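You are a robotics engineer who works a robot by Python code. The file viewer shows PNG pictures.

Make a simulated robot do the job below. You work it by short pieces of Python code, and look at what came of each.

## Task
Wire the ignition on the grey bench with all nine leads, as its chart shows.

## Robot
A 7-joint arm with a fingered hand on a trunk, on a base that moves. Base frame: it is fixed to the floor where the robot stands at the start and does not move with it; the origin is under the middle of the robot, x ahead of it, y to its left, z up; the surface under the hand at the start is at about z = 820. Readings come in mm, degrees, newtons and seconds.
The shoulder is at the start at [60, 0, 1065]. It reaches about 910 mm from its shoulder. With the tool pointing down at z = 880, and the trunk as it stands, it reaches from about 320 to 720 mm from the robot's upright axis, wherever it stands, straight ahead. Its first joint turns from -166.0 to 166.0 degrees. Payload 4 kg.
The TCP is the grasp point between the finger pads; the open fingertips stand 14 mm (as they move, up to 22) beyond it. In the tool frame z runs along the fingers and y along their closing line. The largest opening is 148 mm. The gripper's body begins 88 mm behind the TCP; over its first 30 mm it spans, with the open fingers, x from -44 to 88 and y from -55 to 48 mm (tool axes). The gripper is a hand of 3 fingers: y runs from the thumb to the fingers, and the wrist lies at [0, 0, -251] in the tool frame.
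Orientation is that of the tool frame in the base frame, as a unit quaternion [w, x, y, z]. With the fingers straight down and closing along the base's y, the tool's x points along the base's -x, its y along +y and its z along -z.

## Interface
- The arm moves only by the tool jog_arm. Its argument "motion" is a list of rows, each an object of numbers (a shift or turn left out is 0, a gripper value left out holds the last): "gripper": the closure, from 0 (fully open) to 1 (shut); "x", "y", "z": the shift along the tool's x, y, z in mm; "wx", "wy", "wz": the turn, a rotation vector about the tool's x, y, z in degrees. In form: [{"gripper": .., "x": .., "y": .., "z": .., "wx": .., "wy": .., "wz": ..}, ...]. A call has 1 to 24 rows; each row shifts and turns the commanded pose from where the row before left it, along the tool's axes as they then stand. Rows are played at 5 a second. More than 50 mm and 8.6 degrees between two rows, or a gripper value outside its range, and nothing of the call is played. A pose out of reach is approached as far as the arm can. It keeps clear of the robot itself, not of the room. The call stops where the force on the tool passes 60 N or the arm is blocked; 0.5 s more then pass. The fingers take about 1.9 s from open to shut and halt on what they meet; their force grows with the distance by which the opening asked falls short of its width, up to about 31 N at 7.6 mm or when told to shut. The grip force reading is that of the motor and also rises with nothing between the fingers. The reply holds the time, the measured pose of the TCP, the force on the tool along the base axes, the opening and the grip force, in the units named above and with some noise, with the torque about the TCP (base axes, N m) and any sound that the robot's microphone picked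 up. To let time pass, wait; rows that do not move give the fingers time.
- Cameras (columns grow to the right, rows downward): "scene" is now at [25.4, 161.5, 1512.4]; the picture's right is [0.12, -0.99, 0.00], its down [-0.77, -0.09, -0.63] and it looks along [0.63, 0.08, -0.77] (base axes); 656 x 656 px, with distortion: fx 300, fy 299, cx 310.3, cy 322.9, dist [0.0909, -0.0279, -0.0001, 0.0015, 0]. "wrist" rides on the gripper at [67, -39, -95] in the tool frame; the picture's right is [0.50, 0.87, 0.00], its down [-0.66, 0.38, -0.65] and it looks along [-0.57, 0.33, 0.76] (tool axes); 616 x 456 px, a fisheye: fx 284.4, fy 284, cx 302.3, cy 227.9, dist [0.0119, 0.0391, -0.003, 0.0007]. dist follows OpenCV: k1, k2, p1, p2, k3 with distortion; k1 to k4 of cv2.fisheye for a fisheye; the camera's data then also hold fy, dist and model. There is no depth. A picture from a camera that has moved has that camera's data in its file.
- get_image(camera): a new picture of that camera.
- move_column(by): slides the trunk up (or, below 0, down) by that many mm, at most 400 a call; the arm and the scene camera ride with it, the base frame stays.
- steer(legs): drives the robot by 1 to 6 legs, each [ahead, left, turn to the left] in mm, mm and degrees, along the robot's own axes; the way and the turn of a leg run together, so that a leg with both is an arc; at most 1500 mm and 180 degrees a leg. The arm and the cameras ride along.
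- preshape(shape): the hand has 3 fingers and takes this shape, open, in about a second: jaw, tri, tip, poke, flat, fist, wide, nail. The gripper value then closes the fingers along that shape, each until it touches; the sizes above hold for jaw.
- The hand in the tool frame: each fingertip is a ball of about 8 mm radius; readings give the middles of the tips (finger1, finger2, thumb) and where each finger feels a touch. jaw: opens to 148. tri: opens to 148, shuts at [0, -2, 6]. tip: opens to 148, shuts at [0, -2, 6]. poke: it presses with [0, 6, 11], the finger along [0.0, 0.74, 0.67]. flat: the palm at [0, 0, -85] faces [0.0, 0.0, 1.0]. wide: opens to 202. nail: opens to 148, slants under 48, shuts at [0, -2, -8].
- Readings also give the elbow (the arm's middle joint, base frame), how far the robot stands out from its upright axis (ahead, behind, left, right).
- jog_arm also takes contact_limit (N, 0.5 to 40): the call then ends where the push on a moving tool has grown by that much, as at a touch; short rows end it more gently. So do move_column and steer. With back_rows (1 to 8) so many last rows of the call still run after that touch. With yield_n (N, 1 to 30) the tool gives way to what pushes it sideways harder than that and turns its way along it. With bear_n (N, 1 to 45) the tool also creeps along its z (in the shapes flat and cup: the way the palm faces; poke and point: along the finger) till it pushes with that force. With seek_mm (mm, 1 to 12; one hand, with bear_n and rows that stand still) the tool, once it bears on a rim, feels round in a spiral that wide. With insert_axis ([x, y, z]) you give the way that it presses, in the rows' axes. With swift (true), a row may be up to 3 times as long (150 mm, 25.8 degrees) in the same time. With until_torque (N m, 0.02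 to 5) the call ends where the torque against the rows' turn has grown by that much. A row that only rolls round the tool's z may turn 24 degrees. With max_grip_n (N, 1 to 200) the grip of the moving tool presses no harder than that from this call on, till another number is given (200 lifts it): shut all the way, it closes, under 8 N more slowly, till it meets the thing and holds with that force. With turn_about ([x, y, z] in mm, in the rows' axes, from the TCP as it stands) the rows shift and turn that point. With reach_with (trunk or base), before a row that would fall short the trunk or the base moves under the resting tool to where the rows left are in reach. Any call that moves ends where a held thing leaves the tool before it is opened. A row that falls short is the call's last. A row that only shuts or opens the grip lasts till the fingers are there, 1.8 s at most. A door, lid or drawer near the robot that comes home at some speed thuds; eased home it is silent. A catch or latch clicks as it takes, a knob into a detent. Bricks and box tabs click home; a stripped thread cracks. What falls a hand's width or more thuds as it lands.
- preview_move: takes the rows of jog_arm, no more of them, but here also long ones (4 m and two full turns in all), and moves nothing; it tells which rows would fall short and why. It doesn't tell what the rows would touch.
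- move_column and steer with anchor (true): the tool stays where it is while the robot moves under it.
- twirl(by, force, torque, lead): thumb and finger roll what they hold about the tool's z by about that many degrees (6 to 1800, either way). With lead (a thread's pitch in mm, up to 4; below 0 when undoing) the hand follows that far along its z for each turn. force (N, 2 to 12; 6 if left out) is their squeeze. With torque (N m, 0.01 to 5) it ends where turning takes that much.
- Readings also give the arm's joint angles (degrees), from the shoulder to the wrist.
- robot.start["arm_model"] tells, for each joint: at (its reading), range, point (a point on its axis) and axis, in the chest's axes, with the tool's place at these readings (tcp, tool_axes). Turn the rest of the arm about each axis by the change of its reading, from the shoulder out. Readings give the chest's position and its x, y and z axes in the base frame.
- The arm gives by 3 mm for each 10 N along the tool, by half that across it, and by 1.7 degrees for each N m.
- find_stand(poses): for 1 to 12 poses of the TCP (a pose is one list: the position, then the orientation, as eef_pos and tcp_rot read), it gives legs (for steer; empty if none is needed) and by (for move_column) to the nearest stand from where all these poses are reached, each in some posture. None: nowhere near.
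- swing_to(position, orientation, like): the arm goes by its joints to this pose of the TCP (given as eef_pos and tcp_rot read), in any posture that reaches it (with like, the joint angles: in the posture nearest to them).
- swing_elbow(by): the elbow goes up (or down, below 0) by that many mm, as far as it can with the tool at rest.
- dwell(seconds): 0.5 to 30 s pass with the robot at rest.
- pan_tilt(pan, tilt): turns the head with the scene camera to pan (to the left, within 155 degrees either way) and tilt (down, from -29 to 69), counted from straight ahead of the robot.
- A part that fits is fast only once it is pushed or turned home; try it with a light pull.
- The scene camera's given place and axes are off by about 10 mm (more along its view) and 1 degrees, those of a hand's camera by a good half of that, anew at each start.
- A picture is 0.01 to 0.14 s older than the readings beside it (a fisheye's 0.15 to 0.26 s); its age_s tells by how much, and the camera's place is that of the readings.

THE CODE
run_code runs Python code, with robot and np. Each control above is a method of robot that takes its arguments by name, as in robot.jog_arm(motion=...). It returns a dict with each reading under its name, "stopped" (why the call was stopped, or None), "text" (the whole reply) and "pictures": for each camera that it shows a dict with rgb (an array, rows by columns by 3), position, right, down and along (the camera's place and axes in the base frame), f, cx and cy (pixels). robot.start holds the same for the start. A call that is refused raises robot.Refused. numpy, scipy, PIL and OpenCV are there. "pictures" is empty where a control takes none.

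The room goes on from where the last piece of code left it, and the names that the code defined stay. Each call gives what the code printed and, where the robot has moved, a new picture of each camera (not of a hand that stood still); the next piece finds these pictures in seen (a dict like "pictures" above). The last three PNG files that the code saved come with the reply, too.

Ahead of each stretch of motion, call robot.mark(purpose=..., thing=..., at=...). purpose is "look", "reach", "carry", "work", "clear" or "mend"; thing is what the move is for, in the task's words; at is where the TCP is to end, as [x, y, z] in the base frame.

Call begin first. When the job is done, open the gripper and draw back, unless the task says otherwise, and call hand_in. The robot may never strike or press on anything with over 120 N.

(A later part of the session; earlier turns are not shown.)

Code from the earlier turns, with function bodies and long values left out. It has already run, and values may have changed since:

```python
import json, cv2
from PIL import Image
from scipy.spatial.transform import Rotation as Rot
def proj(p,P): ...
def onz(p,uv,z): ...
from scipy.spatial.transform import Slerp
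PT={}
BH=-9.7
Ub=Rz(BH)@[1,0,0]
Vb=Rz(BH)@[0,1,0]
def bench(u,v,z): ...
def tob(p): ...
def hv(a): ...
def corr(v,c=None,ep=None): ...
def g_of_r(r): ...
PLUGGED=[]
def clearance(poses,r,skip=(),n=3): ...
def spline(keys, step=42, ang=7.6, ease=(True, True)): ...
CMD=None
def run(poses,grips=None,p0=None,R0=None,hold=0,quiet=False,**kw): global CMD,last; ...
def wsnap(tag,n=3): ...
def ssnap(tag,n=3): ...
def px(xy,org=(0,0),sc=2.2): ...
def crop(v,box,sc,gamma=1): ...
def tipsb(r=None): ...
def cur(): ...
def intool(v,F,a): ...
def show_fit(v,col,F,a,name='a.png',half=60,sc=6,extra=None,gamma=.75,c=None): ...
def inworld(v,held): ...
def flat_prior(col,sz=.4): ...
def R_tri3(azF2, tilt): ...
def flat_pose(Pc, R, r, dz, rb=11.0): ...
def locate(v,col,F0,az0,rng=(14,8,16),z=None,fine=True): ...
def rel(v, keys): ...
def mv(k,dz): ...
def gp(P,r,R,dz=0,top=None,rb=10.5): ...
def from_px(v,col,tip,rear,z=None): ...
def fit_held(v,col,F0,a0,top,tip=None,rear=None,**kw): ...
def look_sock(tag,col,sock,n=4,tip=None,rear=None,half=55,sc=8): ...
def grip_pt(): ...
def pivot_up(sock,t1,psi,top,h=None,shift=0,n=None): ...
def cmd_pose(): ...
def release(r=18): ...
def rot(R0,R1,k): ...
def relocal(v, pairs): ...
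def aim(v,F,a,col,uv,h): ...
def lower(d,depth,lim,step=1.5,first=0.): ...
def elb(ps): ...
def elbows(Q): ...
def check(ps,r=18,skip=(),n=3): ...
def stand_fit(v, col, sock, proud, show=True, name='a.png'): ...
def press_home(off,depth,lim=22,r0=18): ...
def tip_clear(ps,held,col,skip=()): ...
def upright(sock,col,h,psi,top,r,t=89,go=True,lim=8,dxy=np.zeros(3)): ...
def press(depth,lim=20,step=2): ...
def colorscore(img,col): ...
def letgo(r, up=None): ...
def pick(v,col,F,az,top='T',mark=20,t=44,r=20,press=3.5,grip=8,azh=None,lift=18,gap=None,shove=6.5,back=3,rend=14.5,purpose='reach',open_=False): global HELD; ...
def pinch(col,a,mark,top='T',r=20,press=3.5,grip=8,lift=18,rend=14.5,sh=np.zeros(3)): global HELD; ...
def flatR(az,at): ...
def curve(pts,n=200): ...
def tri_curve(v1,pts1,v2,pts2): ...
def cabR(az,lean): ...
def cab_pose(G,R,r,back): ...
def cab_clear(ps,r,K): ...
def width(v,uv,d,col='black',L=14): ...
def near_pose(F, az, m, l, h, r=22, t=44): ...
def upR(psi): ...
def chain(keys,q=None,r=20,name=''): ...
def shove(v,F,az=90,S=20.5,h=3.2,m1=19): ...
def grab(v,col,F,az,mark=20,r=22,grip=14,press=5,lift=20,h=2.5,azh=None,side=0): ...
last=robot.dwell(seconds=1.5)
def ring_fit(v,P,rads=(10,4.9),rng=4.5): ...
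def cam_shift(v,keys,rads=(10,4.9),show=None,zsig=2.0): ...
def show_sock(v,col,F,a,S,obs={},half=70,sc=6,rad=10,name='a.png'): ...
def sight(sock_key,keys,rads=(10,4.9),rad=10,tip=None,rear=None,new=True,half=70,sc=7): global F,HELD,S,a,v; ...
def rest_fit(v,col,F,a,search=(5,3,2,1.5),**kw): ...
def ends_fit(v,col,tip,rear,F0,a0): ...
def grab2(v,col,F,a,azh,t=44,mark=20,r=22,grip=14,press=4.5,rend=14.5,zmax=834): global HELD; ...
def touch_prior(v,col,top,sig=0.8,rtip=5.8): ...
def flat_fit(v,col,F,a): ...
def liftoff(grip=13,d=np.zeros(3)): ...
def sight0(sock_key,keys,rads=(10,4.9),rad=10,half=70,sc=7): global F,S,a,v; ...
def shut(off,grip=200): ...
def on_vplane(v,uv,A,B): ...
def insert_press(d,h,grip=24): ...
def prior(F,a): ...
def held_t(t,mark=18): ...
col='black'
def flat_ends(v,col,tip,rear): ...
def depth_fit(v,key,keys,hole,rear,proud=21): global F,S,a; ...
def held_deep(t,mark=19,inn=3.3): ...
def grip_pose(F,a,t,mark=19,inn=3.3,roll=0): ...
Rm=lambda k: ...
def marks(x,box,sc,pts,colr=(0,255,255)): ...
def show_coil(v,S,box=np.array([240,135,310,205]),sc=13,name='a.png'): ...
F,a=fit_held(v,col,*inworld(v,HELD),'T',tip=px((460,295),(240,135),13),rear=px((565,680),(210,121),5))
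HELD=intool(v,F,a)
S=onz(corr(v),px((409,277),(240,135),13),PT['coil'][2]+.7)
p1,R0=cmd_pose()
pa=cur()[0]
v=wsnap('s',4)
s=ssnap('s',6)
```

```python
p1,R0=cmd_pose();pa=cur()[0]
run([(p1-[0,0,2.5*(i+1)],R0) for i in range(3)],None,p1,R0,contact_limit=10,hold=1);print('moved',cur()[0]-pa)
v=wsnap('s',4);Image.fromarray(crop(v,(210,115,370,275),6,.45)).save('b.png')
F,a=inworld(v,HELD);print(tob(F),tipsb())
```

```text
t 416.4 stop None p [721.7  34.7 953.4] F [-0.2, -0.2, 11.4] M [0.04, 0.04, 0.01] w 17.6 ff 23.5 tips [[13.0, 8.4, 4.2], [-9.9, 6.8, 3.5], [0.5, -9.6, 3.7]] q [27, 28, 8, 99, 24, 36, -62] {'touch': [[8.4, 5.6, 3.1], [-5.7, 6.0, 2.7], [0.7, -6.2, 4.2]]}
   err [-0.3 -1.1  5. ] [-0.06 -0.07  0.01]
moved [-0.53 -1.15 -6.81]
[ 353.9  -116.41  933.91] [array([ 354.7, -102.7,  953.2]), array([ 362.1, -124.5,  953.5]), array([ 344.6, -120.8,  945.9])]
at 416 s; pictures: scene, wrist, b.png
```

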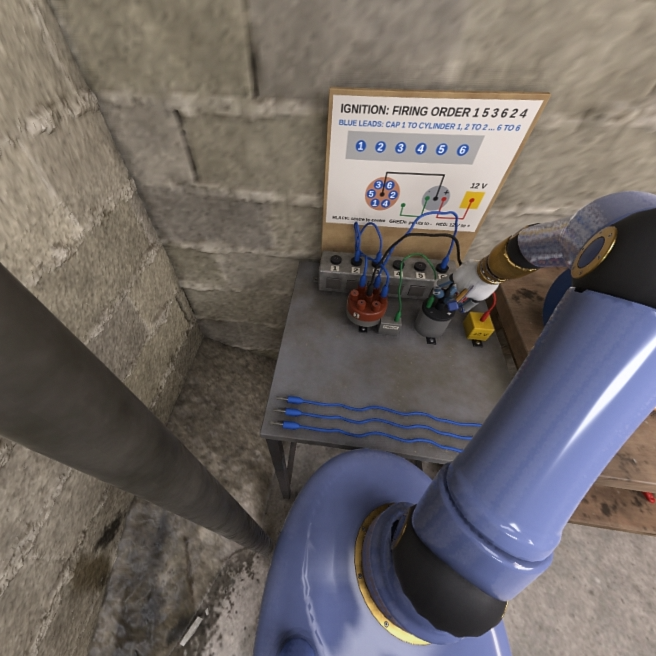

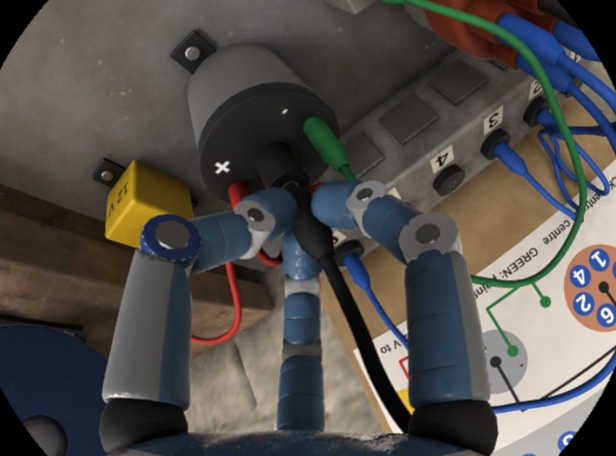

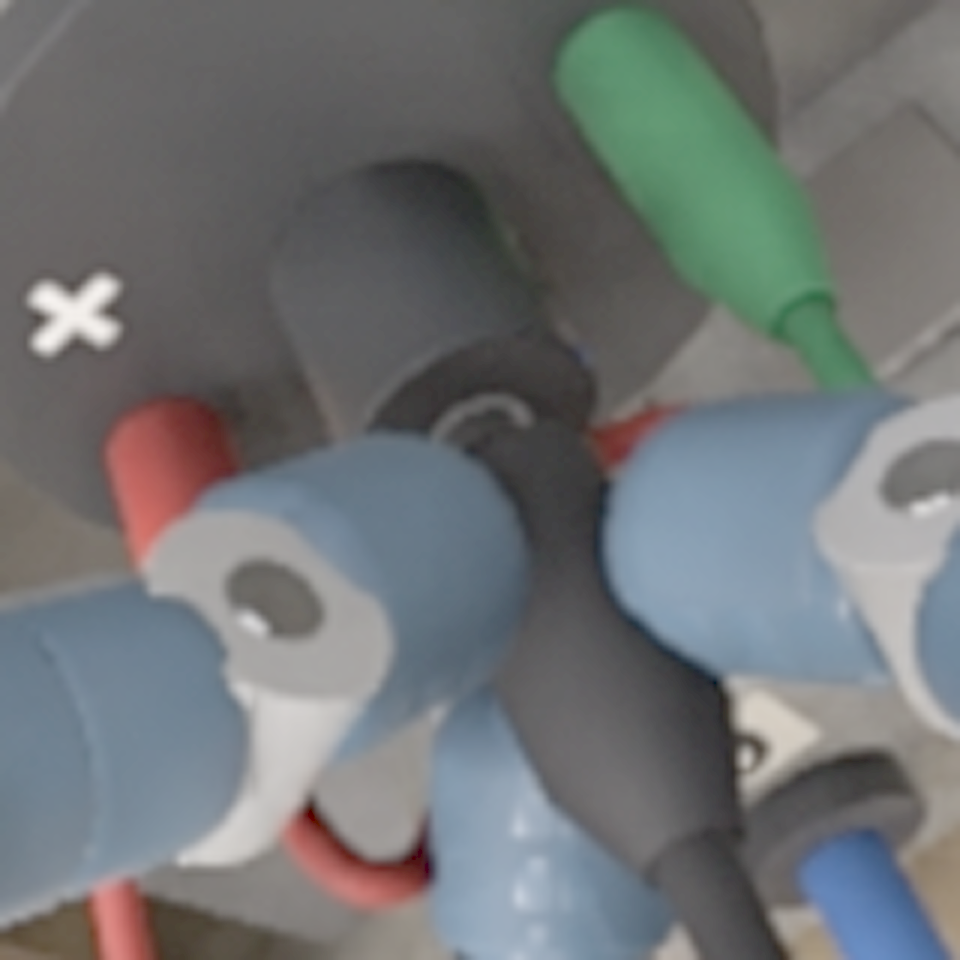

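```python
press(9,lim=11,step=1.5)
v=wsnap('s',4);Image.fromarray(crop(v,(210,115,370,275),6,.45)).save('b.png')
F,a=inworld(v,HELD);print(tob(F),tipsb())
```

```text
t 418.4 stop stopped in row 6: the force on the tool changed by as much as was asked; the commanded pose now lies on the row's line, as far along as the tool got p [722.   35.2 951.9] F [-2.3, 1.4, 3.5] M [0.03, 0.0, 0.06] w 17.6 ff 24.3 tips [[13.0, 8.4, 4.2], [-9.9, 6.8, 3.5], [0.5, -9.6, 3.7]] q [27, 28, 8, 99, 24, 36, -62] {'touch': [[9.1, 6.0, 3.2], [-5.7, 4.9, 2.7], [1.6, -6.0, 5.2]], 'stopped in row 6': "the force on the tool changed by as much as was asked; the commanded pose now lies on the row's line, as far along as the tool got"}
   err [ 0.  -0.6 12.3] [0.13 0.24 0.14]
HEARD None moved [ 0.7 -0.5 -2.3]
[ 354.05 -115.87  932.3 ] [array([ 354.9, -102.2,  951.6]), array([ 362.3, -124. ,  951.8]), array([ 344.8, -120.3,  944.3])]
at 418 s; pictures: scene, wrist, b.png
```

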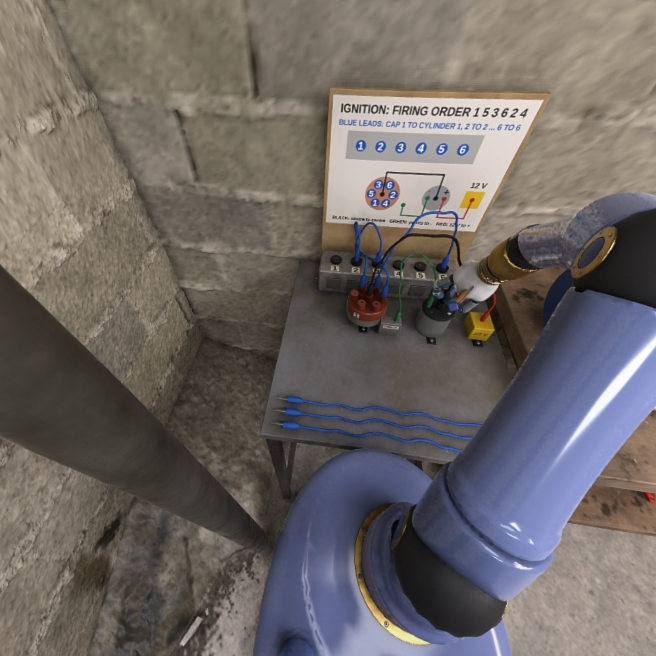

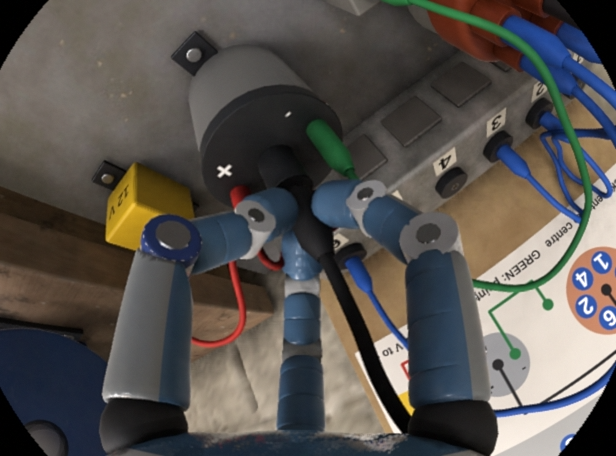

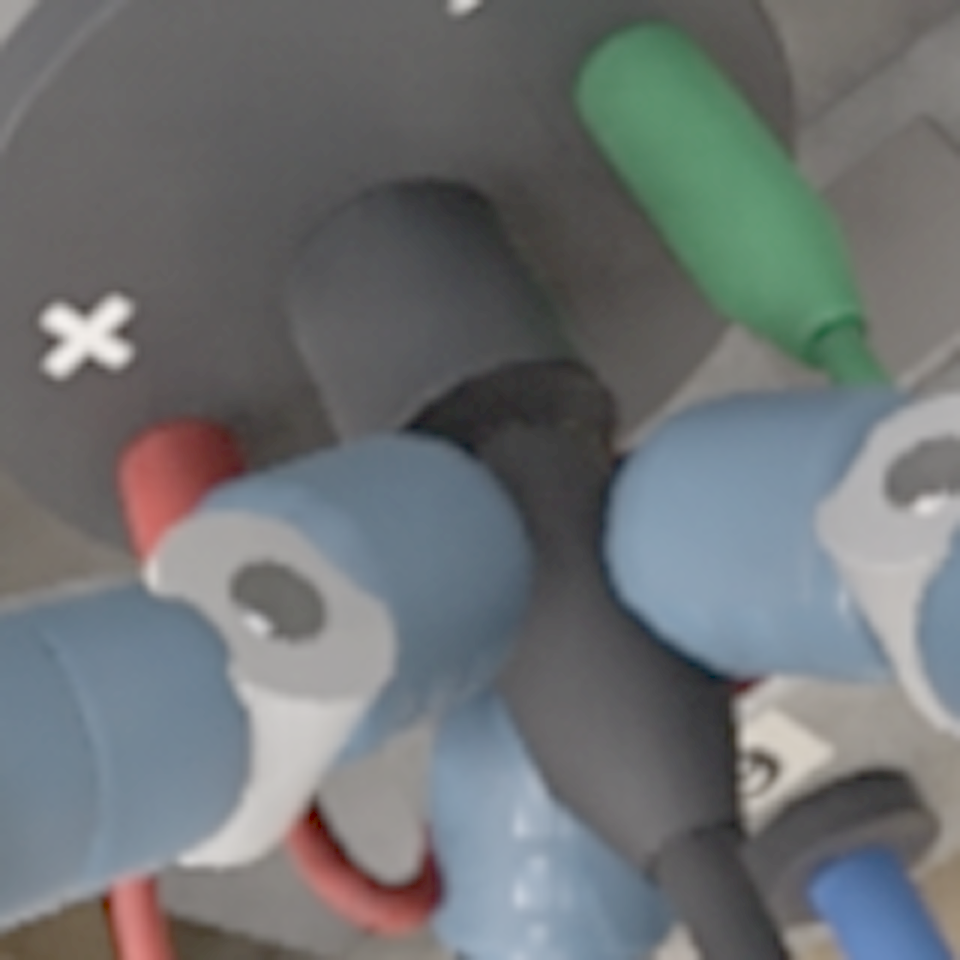

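```python
robot.mark(purpose='mend',thing='black lead: ease the plug up off the red cable',at=list(cur()[0]+[0,0,3]))
p1,R0=cmd_pose();pa=cur()[0];print(p1-pa)
run([(p1+[0,0,4],R0),(p1+[0,0,8],R0)],None,p1,R0,hold=2);print('moved',cur()[0]-pa)
v=wsnap('s',3);Image.fromarray(crop(v,(210,115,370,275),6,.45)).save('b.png')
```

```text
[-0.03  0.55 -2.02]
t 419.3 stop None p [722.7  34.9 953.1] F [-0.2, 1.0, -7.4] M [-0.04, 0.1, 0.02] w 17.3 ff 24.6 tips [[13.0, 7.4, 4.1], [-9.2, 5.3, 4.5], [0.1, -11.0, 4.0]] q [27, 28, 8, 99, 24, 36, -62] {'mean force': [-0.36, 0.28, -6.48], 'touch': [[8.9, 4.9, 2.9], [-6.2, 4.9, 3.3], [1.6, -6.1, 5.3]]}
   err [ 0.7 -0.8 -4.5] [-0.05  0.3  -0.03]
moved [0.02 0.28 1.52]
at 419 s; pictures: scene, wrist, b.png
```

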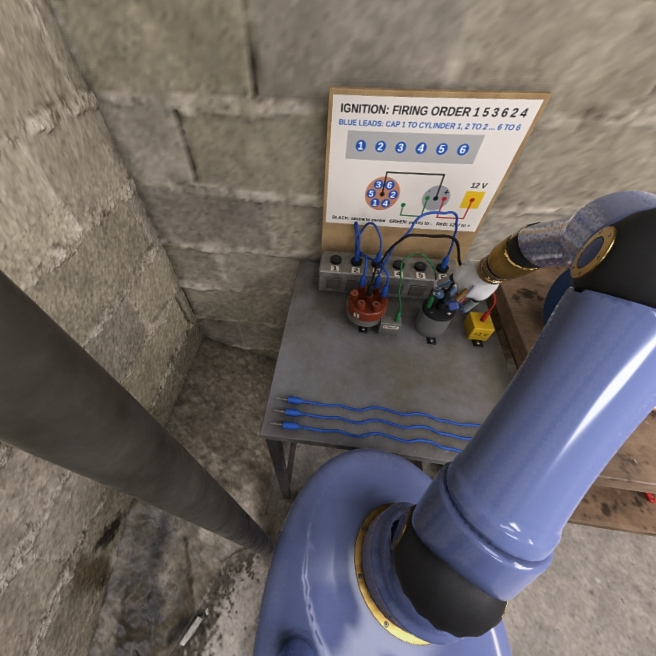

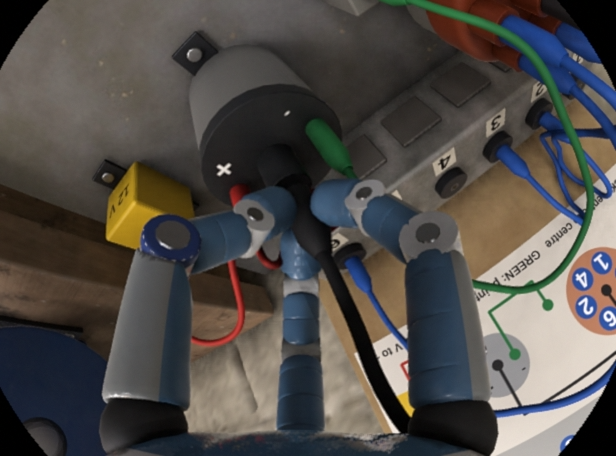

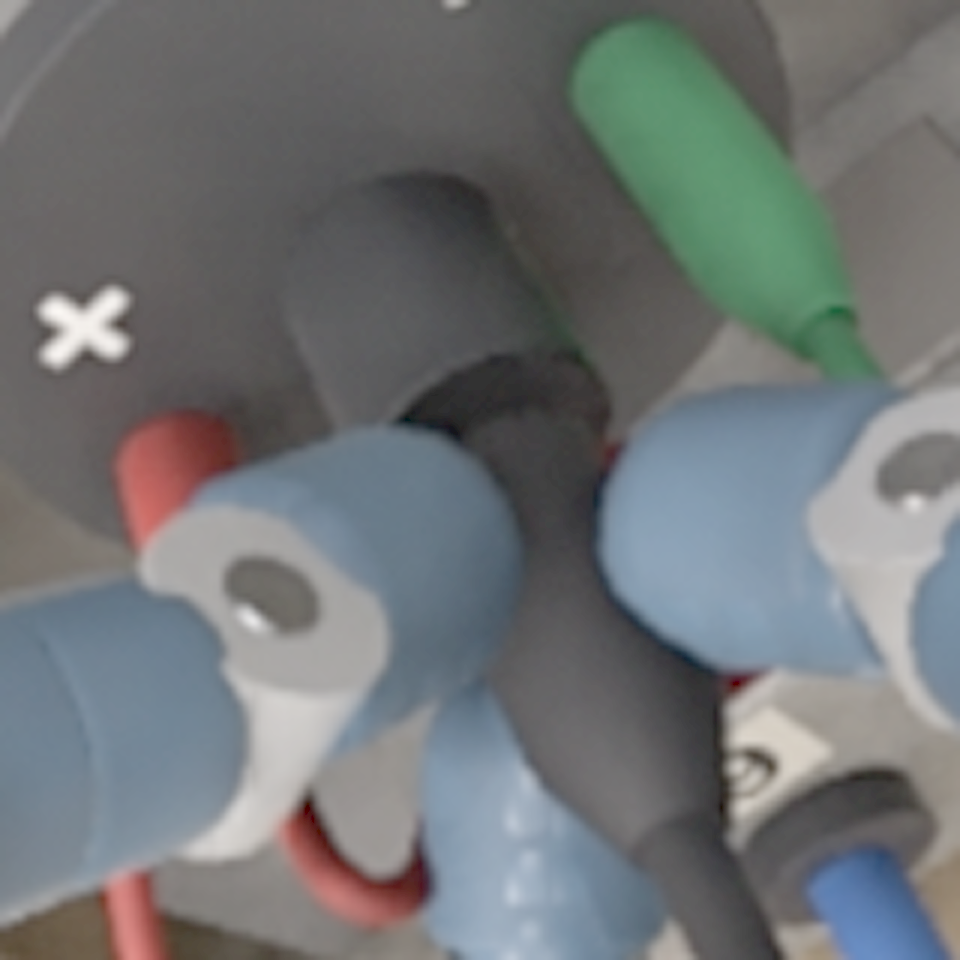

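```python
p1,R0=CMD;pa=cur()[0]
run([(p1+[0,0,2.3],R0),(p1+[0,0,4.3],R0)],None,p1,R0,hold=2);print('moved',cur()[0]-pa)
v=wsnap('s',3);Image.fromarray(crop(v,(210,115,370,275),6,.45)).save('b.png')
```

```text
t 420.2 stop None p [723.1  35.3 957.5] F [-0.4, 0.3, -9.3] M [-0.06, 0.14, -0.02] w 17.1 ff 23.8 tips [[12.6, 5.7, 3.3], [-9.2, 5.3, 4.5], [0.1, -11.0, 4.0]] q [27, 28, 8, 99, 24, 37, -61] {'mean force': [-1.37, -0.25, -10.45], 'touch': [[10.0, 3.5, 3.5], [-5.7, 5.1, 3.4], [1.0, -6.7, 6.4]]}
   err [ 1.1 -0.4 -4.4] [-0.04  0.22 -0.07]
moved [0.93 0.03 4.4 ]
at 420 s; pictures: scene, wrist, b.png
```

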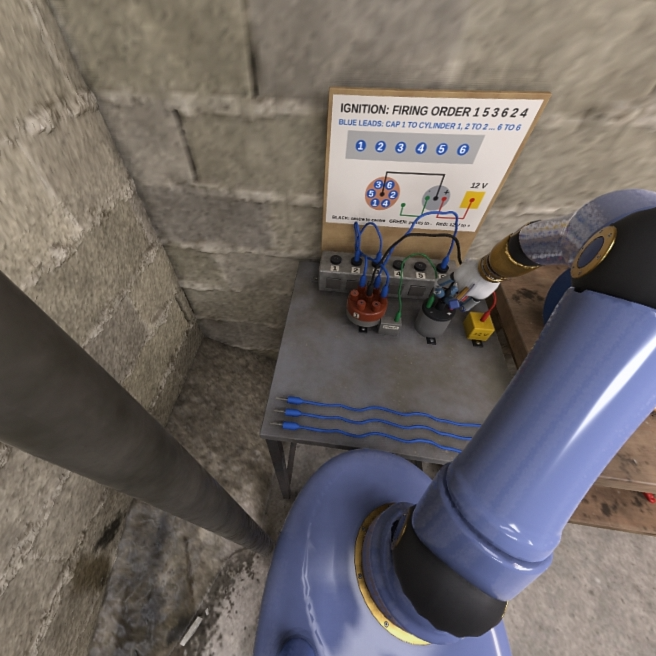

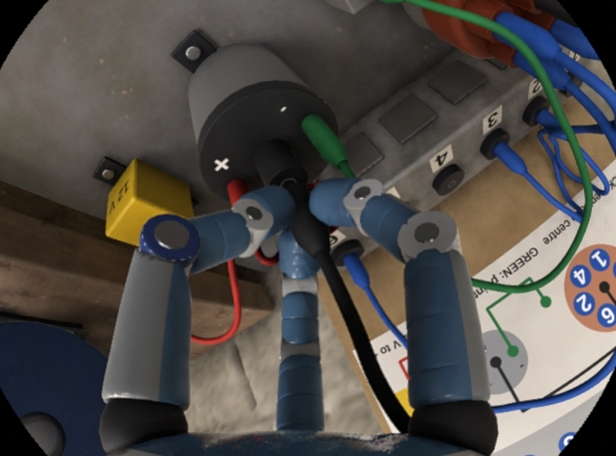

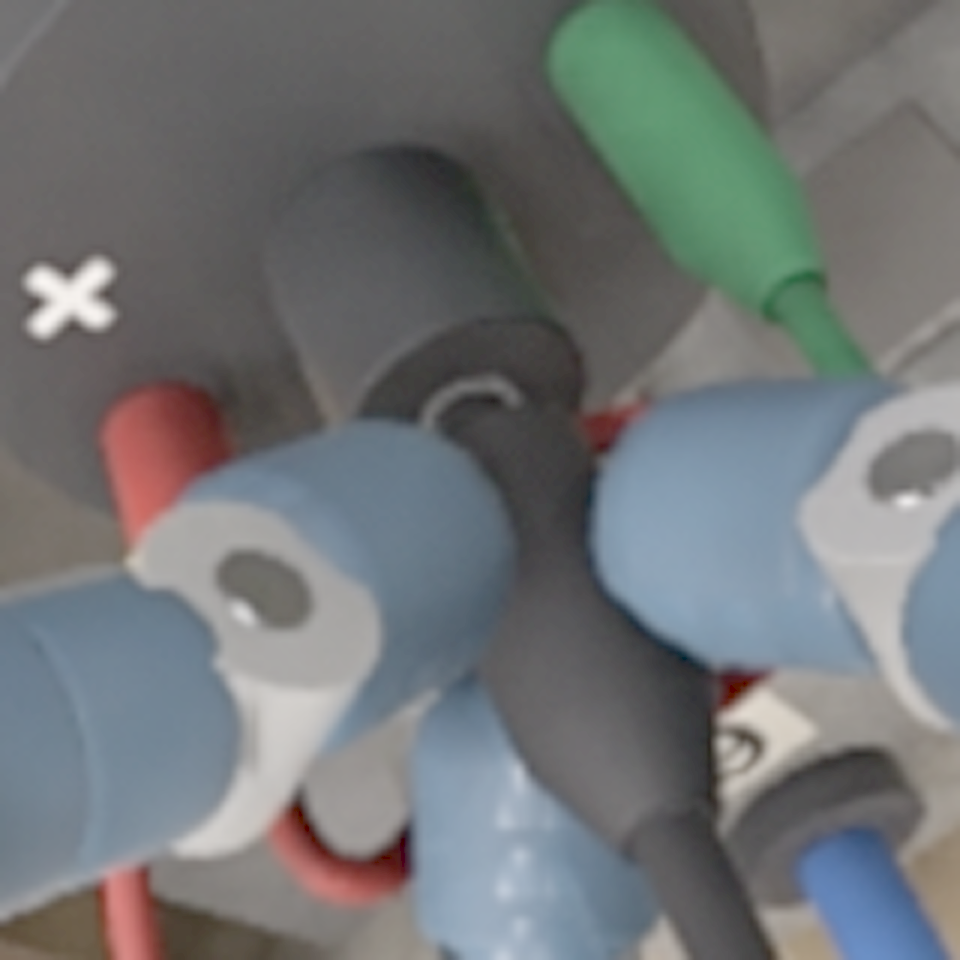

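```python
p1,R0=CMD;e=hv(BH-35);pn=p1-[0,0,5.5];pe=pn+4*e-[0,0,2]
print(clearance([(pe,R0)],25,(),4))
robot.mark(purpose='mend',thing='red lead: push its curl off the coil tower',at=list(pe))
run([(pn,R0),(pn,R0),(pe,R0)],[1,g_of_r(25),g_of_r(25)],p1,R0,hold=2)
v=wsnap('s',4);Image.fromarray(crop(v,(210,115,370,275),6,.45)).save('b.png');print(tipsb())
s=ssnap('s',6);Image.fromarray(crop(s,(410,265,500,335),11,.6)).save('a.png')
```

```text
[('plminus', (6.2, 0, 8)), ('twcoil', (7.4, 0, 0)), ('plplus', (10.4, 0, 0)), ('coilb', (25.9, 0, 0))]
t 422.3 stop None p [724.5  34.9 953.9] F [-1.5, -1.0, 1.2] M [0.08, -0.06, 0.04] w 33.9 ff 0.0 tips [[22.6, 14.0, 7.2], [-21.7, 12.9, 6.1], [-0.1, -25.4, 6.0]] q [27, 28, 8, 98, 24, 36, -62] {'mean force': [-0.85, -0.46, 1.29]}
   err [-0.4  1.9 -0.5] [0.05 0.03 0.03]
[array([359.5, -90.7, 953.4]), array([ 375.7, -132. ,  954.3]), array([ 335.6, -125.9,  937.4])]
at 423 s; pictures: scene, wrist, b.png, a.png
```

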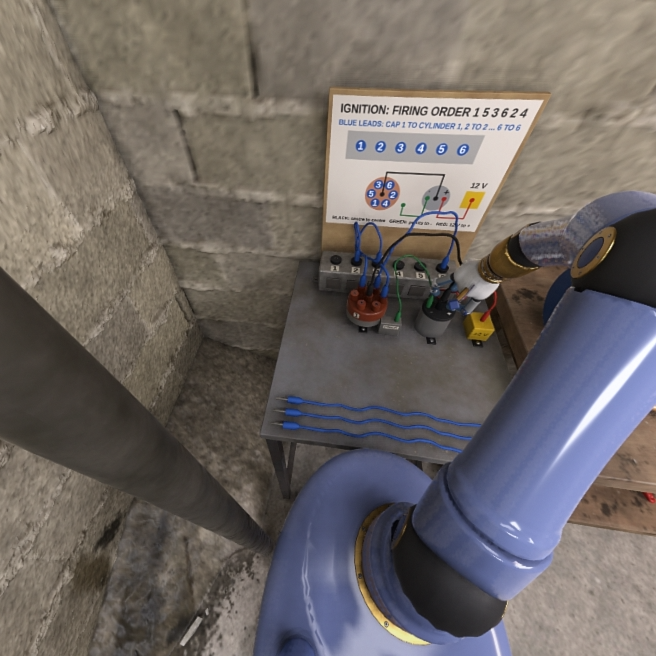

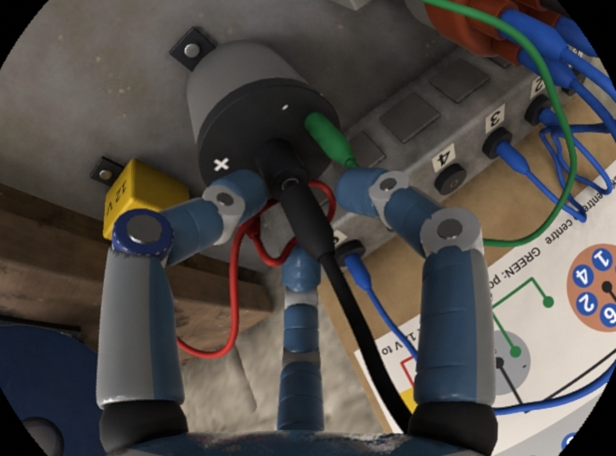

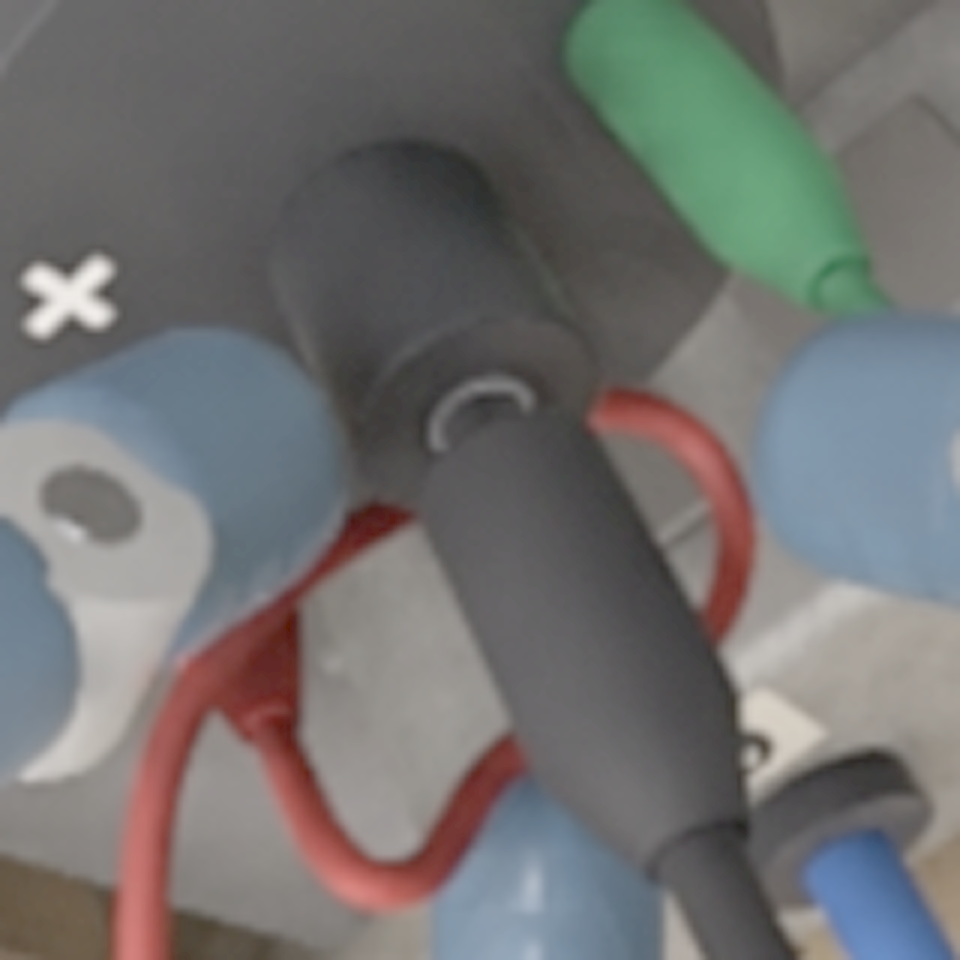

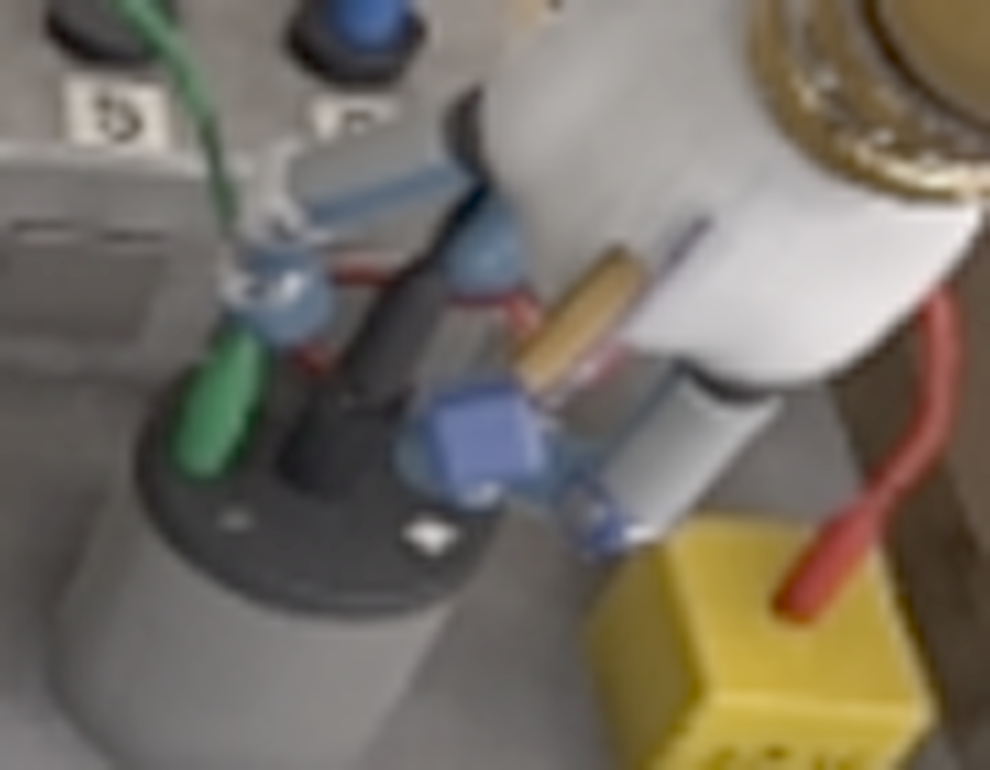

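```python
v=wsnap('s',10);box=np.array([262,160,332,220]);sc=15
im=crop(v,box,sc,.42).copy();Image.fromarray(im).save('a.png')
S=onz(corr(v),px((483,420),(210,115),6),PT['coil'][2]+.7);print(tob(S))
for r_,z,c in ((10,0,(0,255,0)),(4.8,0,(0,255,0))):
    C=np.array([S+r_*hv(k)+[0,0,z] for k in range(0,361,10)]);uv=(proj(corr(v),C)-box[:2]+.5)*sc-.5;cv2.polylines(im,[np.round(uv).astype(np.int32)],False,c,1)
Image.fromarray(im).save('b.png')
```

```text
[ 353.52 -113.14  930.52]
at 423 s; pictures: a.png, b.png
```

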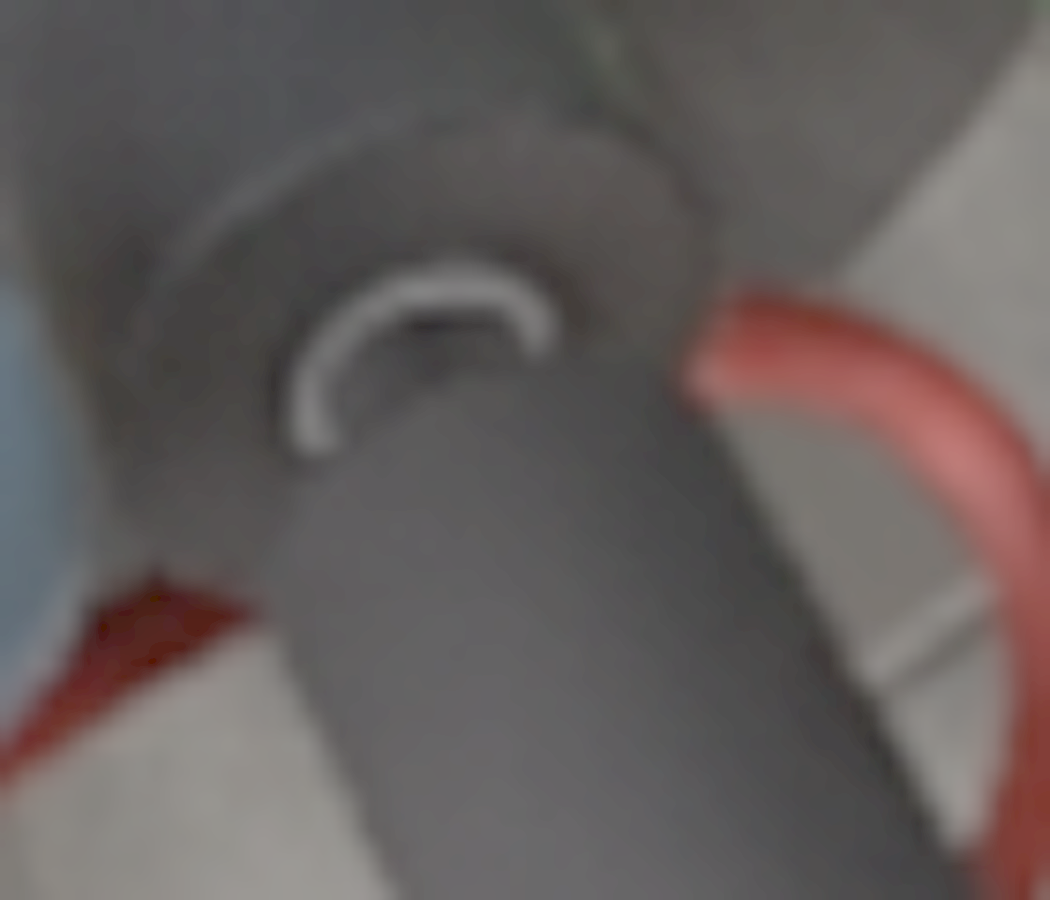

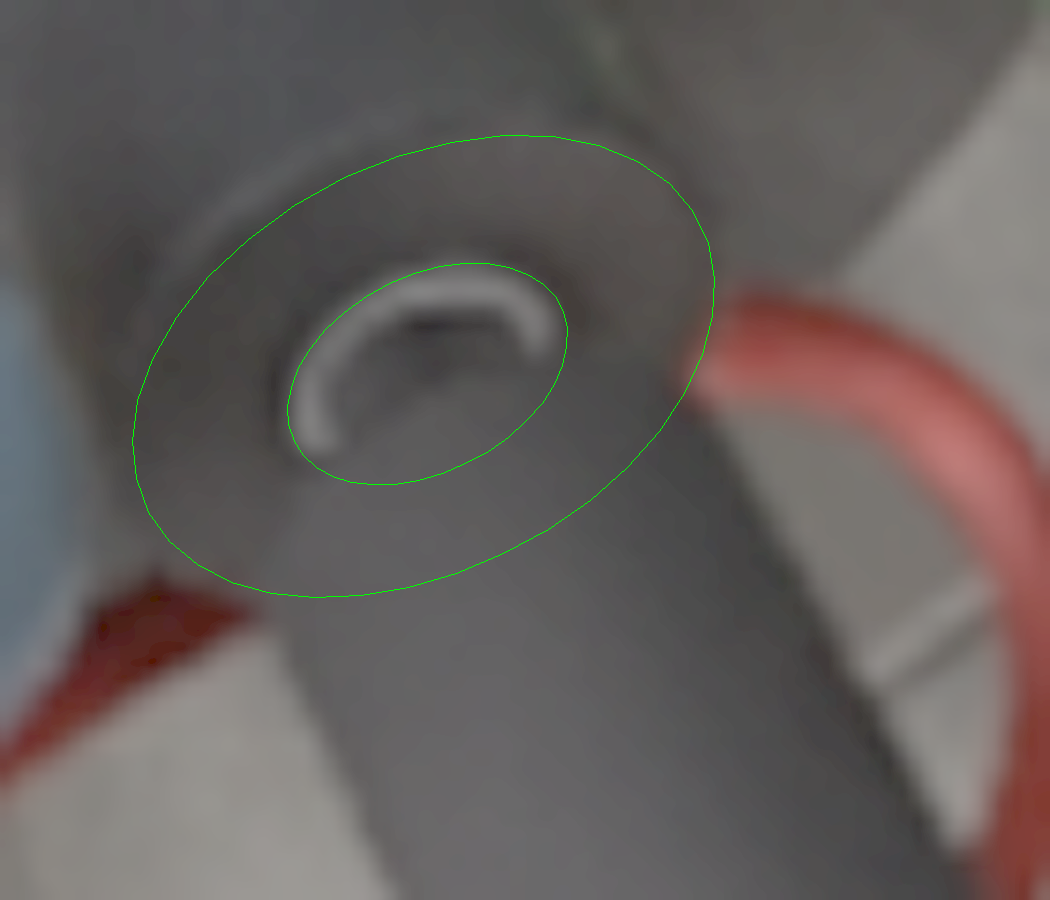

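```python
p1,R0=CMD;pc=p1-4*e
robot.mark(purpose='work',thing='black lead: press the plug into the coil',at=list(pc-[0,0,6]))
run([(p1-2*e,R0),(pc,R0),(pc,R0)],[g_of_r(21),1,1],p1,R0,max_grip_n=26)
v=wsnap('s',4);Image.fromarray(crop(v,(210,115,370,275),6,.45)).save('a.png')
T=np.array(last['fingertips']);print(np.hypot(T[:,0],T[:,1]))
```

```text
t 423.6 stop None p [721.3  35.3 953.9] F [0.4, 0.1, 1.7] M [-0.01, -0.02, 0.0] w 12.1 ff 0.0 tips [[13.9, 8.1, 6.0], [-14.6, 9.0, 6.7], [-0.5, -13.8, 6.2]] q [27, 28, 8, 99, 24, 36, -62] {'touch': [[8.3, 5.1, 4.6], None, [1.8, -7.6, 9.2]]}
   err [-0.7 -0.4 -0.5] [-0.05  0.06 -0.11]
[16.09 17.15 13.81]
at 424 s; pictures: scene, wrist, a.png
```

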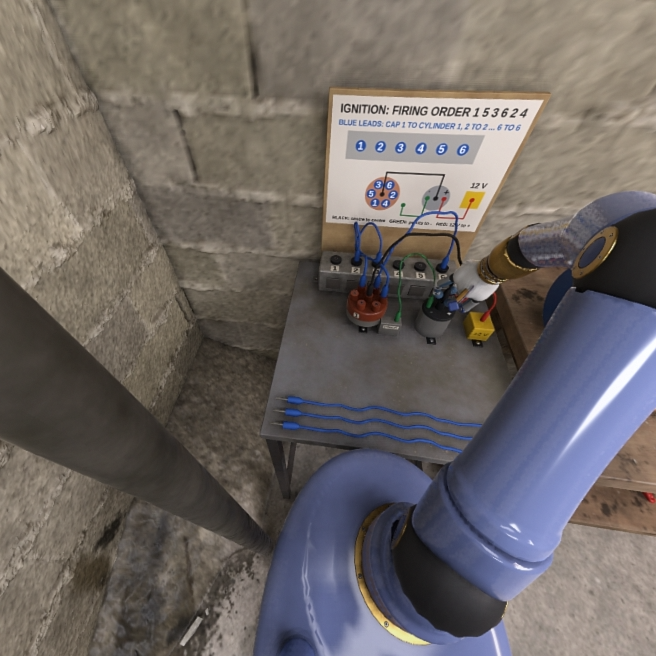

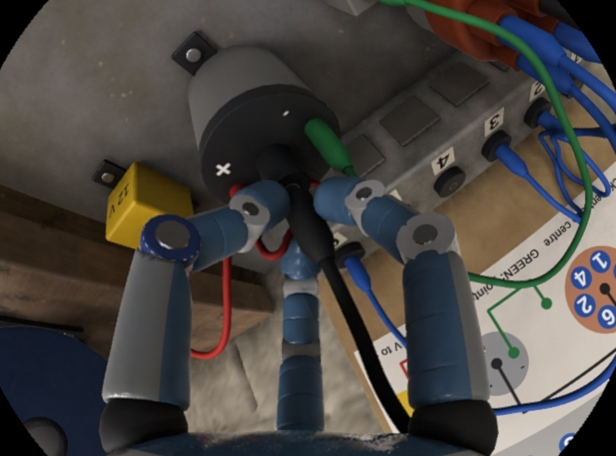

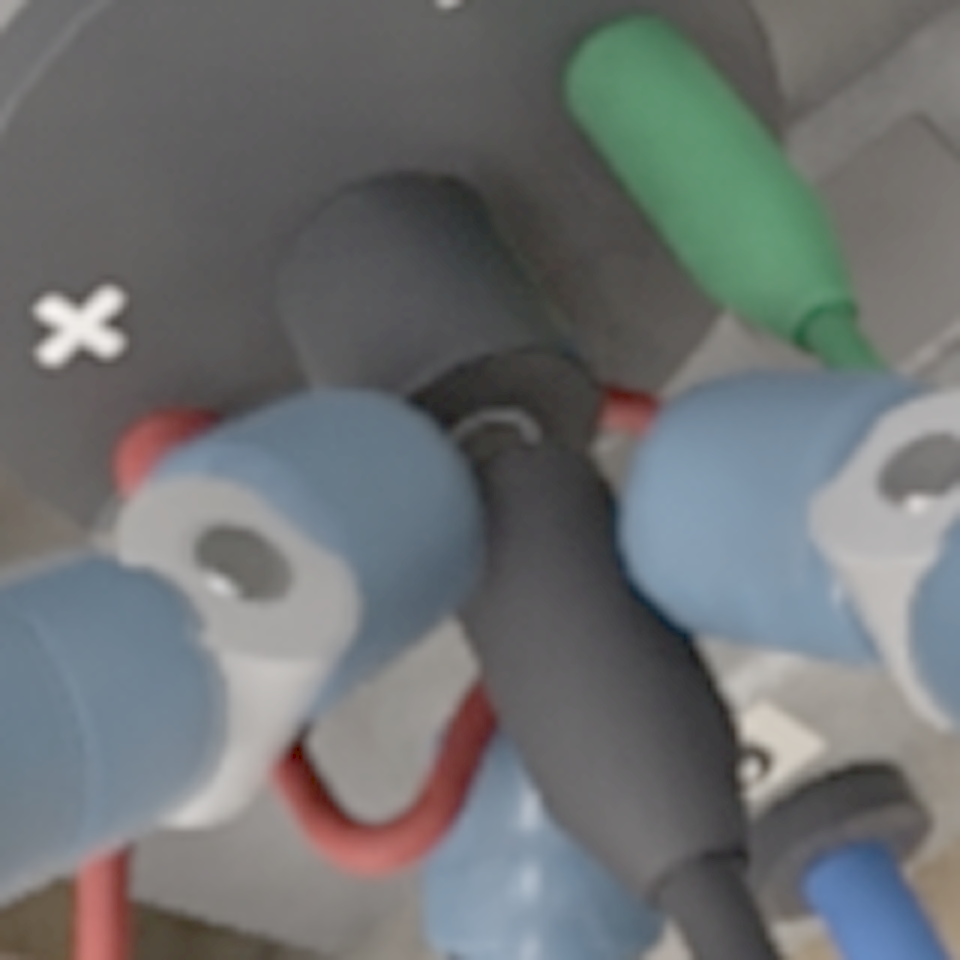

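```python
p1,R0=CMD
run([(p1,R0)]*2,[1,1],p1,R0,max_grip_n=26)
T=np.array(last['fingertips']);rr=np.hypot(T[:,0],T[:,1]);print(rr)
if last['finger_force']>15 and rr.max()<17:
    press(17.5,lim=25,step=2.5)
v=wsnap('s',4);Image.fromarray(crop(v,(210,115,370,275),6,.45)).save('a.png')
```

```text
t 424.6 stop None p [721.3  35.3 953.8] F [1.2, -2.5, 0.9] M [-0.15, -0.01, -0.02] w 11.9 ff 26.1 tips [[13.3, 6.8, 6.4], [-11.5, 7.2, 5.0], [0.4, -11.1, 5.0]] q [27, 28, 8, 99, 24, 36, -62] {'mean force': [1.7, -2.0, 0.76], 'touch': [[8.7, 5.5, 4.9], [-4.7, 6.3, 5.4], [0.9, -6.9, 6.5]]}
   err [-0.7 -0.5 -0.6] [-0.27  0.13 -0.1 ]
[14.94 13.57 11.11]
t 426.3 stop None p [721.9  33.5 946.5] F [-3.9, 0.7, 21.4] M [0.02, 0.05, 0.03] w 11.9 ff 26.2 tips [[13.1, 8.2, 6.3], [-10.3, 8.3, 4.4], [-0.6, -8.9, 4.3]] q [28, 29, 8, 99, 24, 35, -63] {'touch': [[8.7, 6.5, 5.0], [-5.0, 7.2, 3.5], [1.4, -5.9, 6.9]], 'heard': 'snap'}
   err [-0.4 -3.1  9.5] [ 0.21 -0.34 -0.1 ]
HEARD snap moved [ 0.1 -1.4 -7.2]
at 426 s; pictures: scene, wrist, a.png
```

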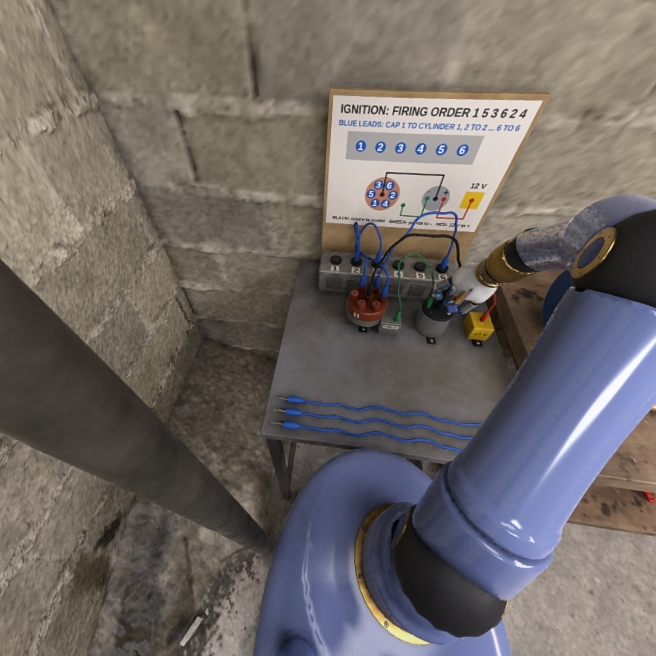

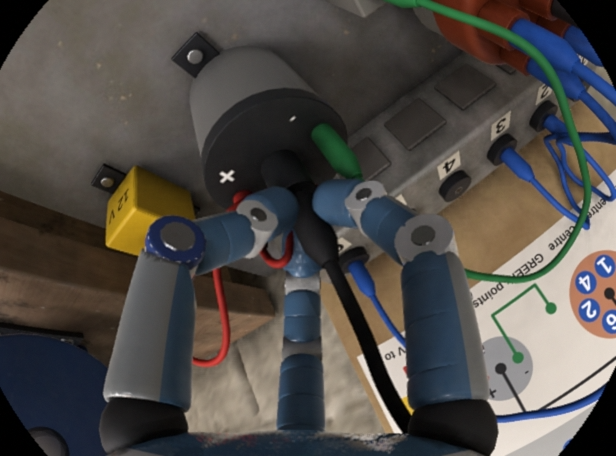

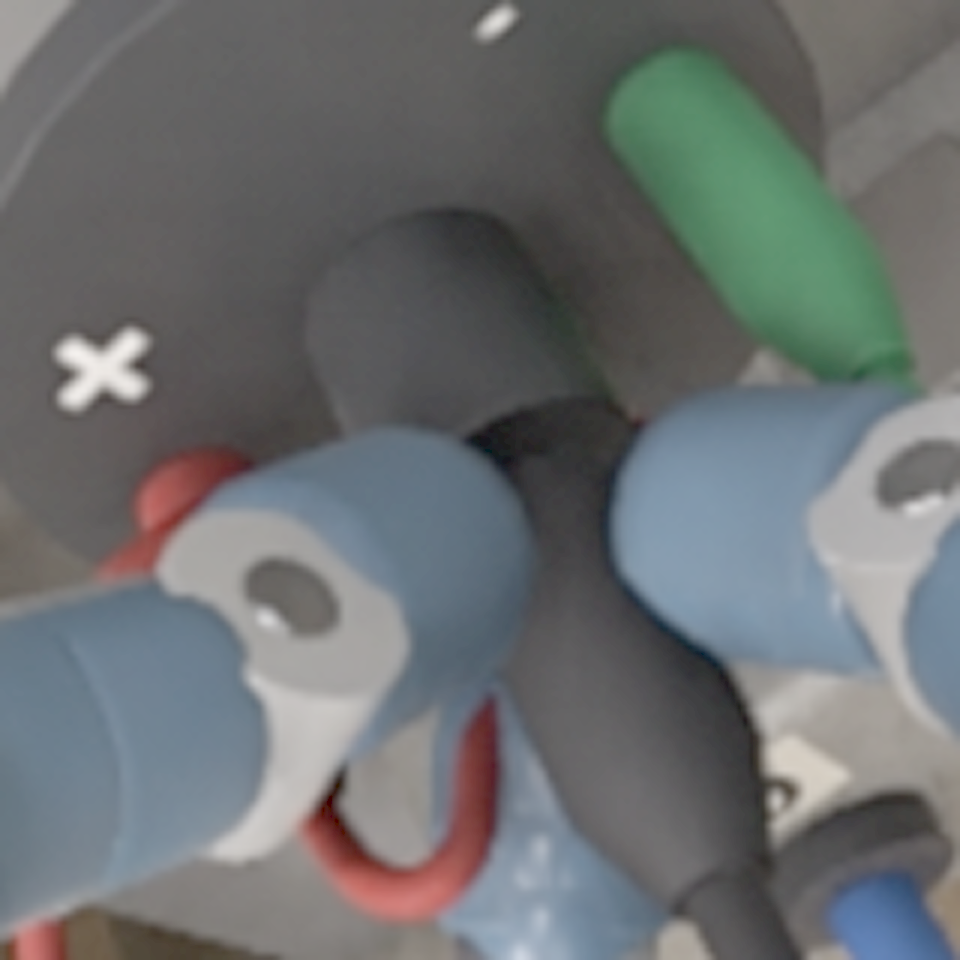

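```python
PLUGGED.append('coil')
s=ssnap('s',5);col='blue'
Fn,an,azn=locate(s,col,bench(79,246,826.5),90,rng=(6,5,8))
robot.mark(purpose='clear',thing='black lead, coil end',at=list(bench(300,-135,1005)))
p0,R0=letgo(23)
e=hv(BH+195)
ph,Rh=near_pose(Fn,90,38,15,16)
sl=Slerp([0,1],Rot.from_matrix([R0,Rh]));Rm=lambda k:sl([k]).as_matrix()[0]
keys=[(p0,R0),(p0+[0,0,22]+2*e,R0),(p0+[0,0,44]+18*e,R0),(p0+[0,0,56]+58*e,Rm(.05)),(bench(215,-50,1000),Rm(.35)),(bench(140,110,950),Rm(.75)),(ph+[0,0,22]+8*Ub-14*Vb,Rm(.98)),(ph,Rh)]
ps=spline(keys,step=42,ang=7.6);check(ps,23);print([tob(p).round(0) for p,R in ps[:6]])
run(ps[:4],[g_of_r(23)]*2+[g_of_r(22)]*2,p0,R0,quiet=True);print(last['force'],last['stopped'])
w=wsnap('s',2);Image.fromarray(crop(w,(0,0,616,456),2,.7)).save('b.png')
```

```text
locate blue score 0.86 (49, 0.29) F [ 80.1 245.4 826.5] az 89.0 pitch -0.1
n 20 q end [  9.  27.  15. 144.  82.  37.  15.   0.] qmin [  9.  10.   2.  99.  20.  37. -61.] qmax [ 30.  27.  15. 144.  82.  58.  29.   0.] pole min 325.0 end 357.0 elbow [ 391.  203. 1347.]
[('plcoil', (4.9, 0, 8)), ('plminus', (15.5, 0, 8)), ('twcoil', (15.6, 0, 0))]
[array([ 350., -117.,  964.]), array([ 324., -124.,  993.]), array([ 291., -132., 1000.]), array([ 272., -127., 1000.]), array([ 255., -112., 1000.]), array([ 240.,  -92., 1000.])]
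[-0.1, 0.7, 0.0] None
at 429 s; pictures: scene, wrist, b.png
```

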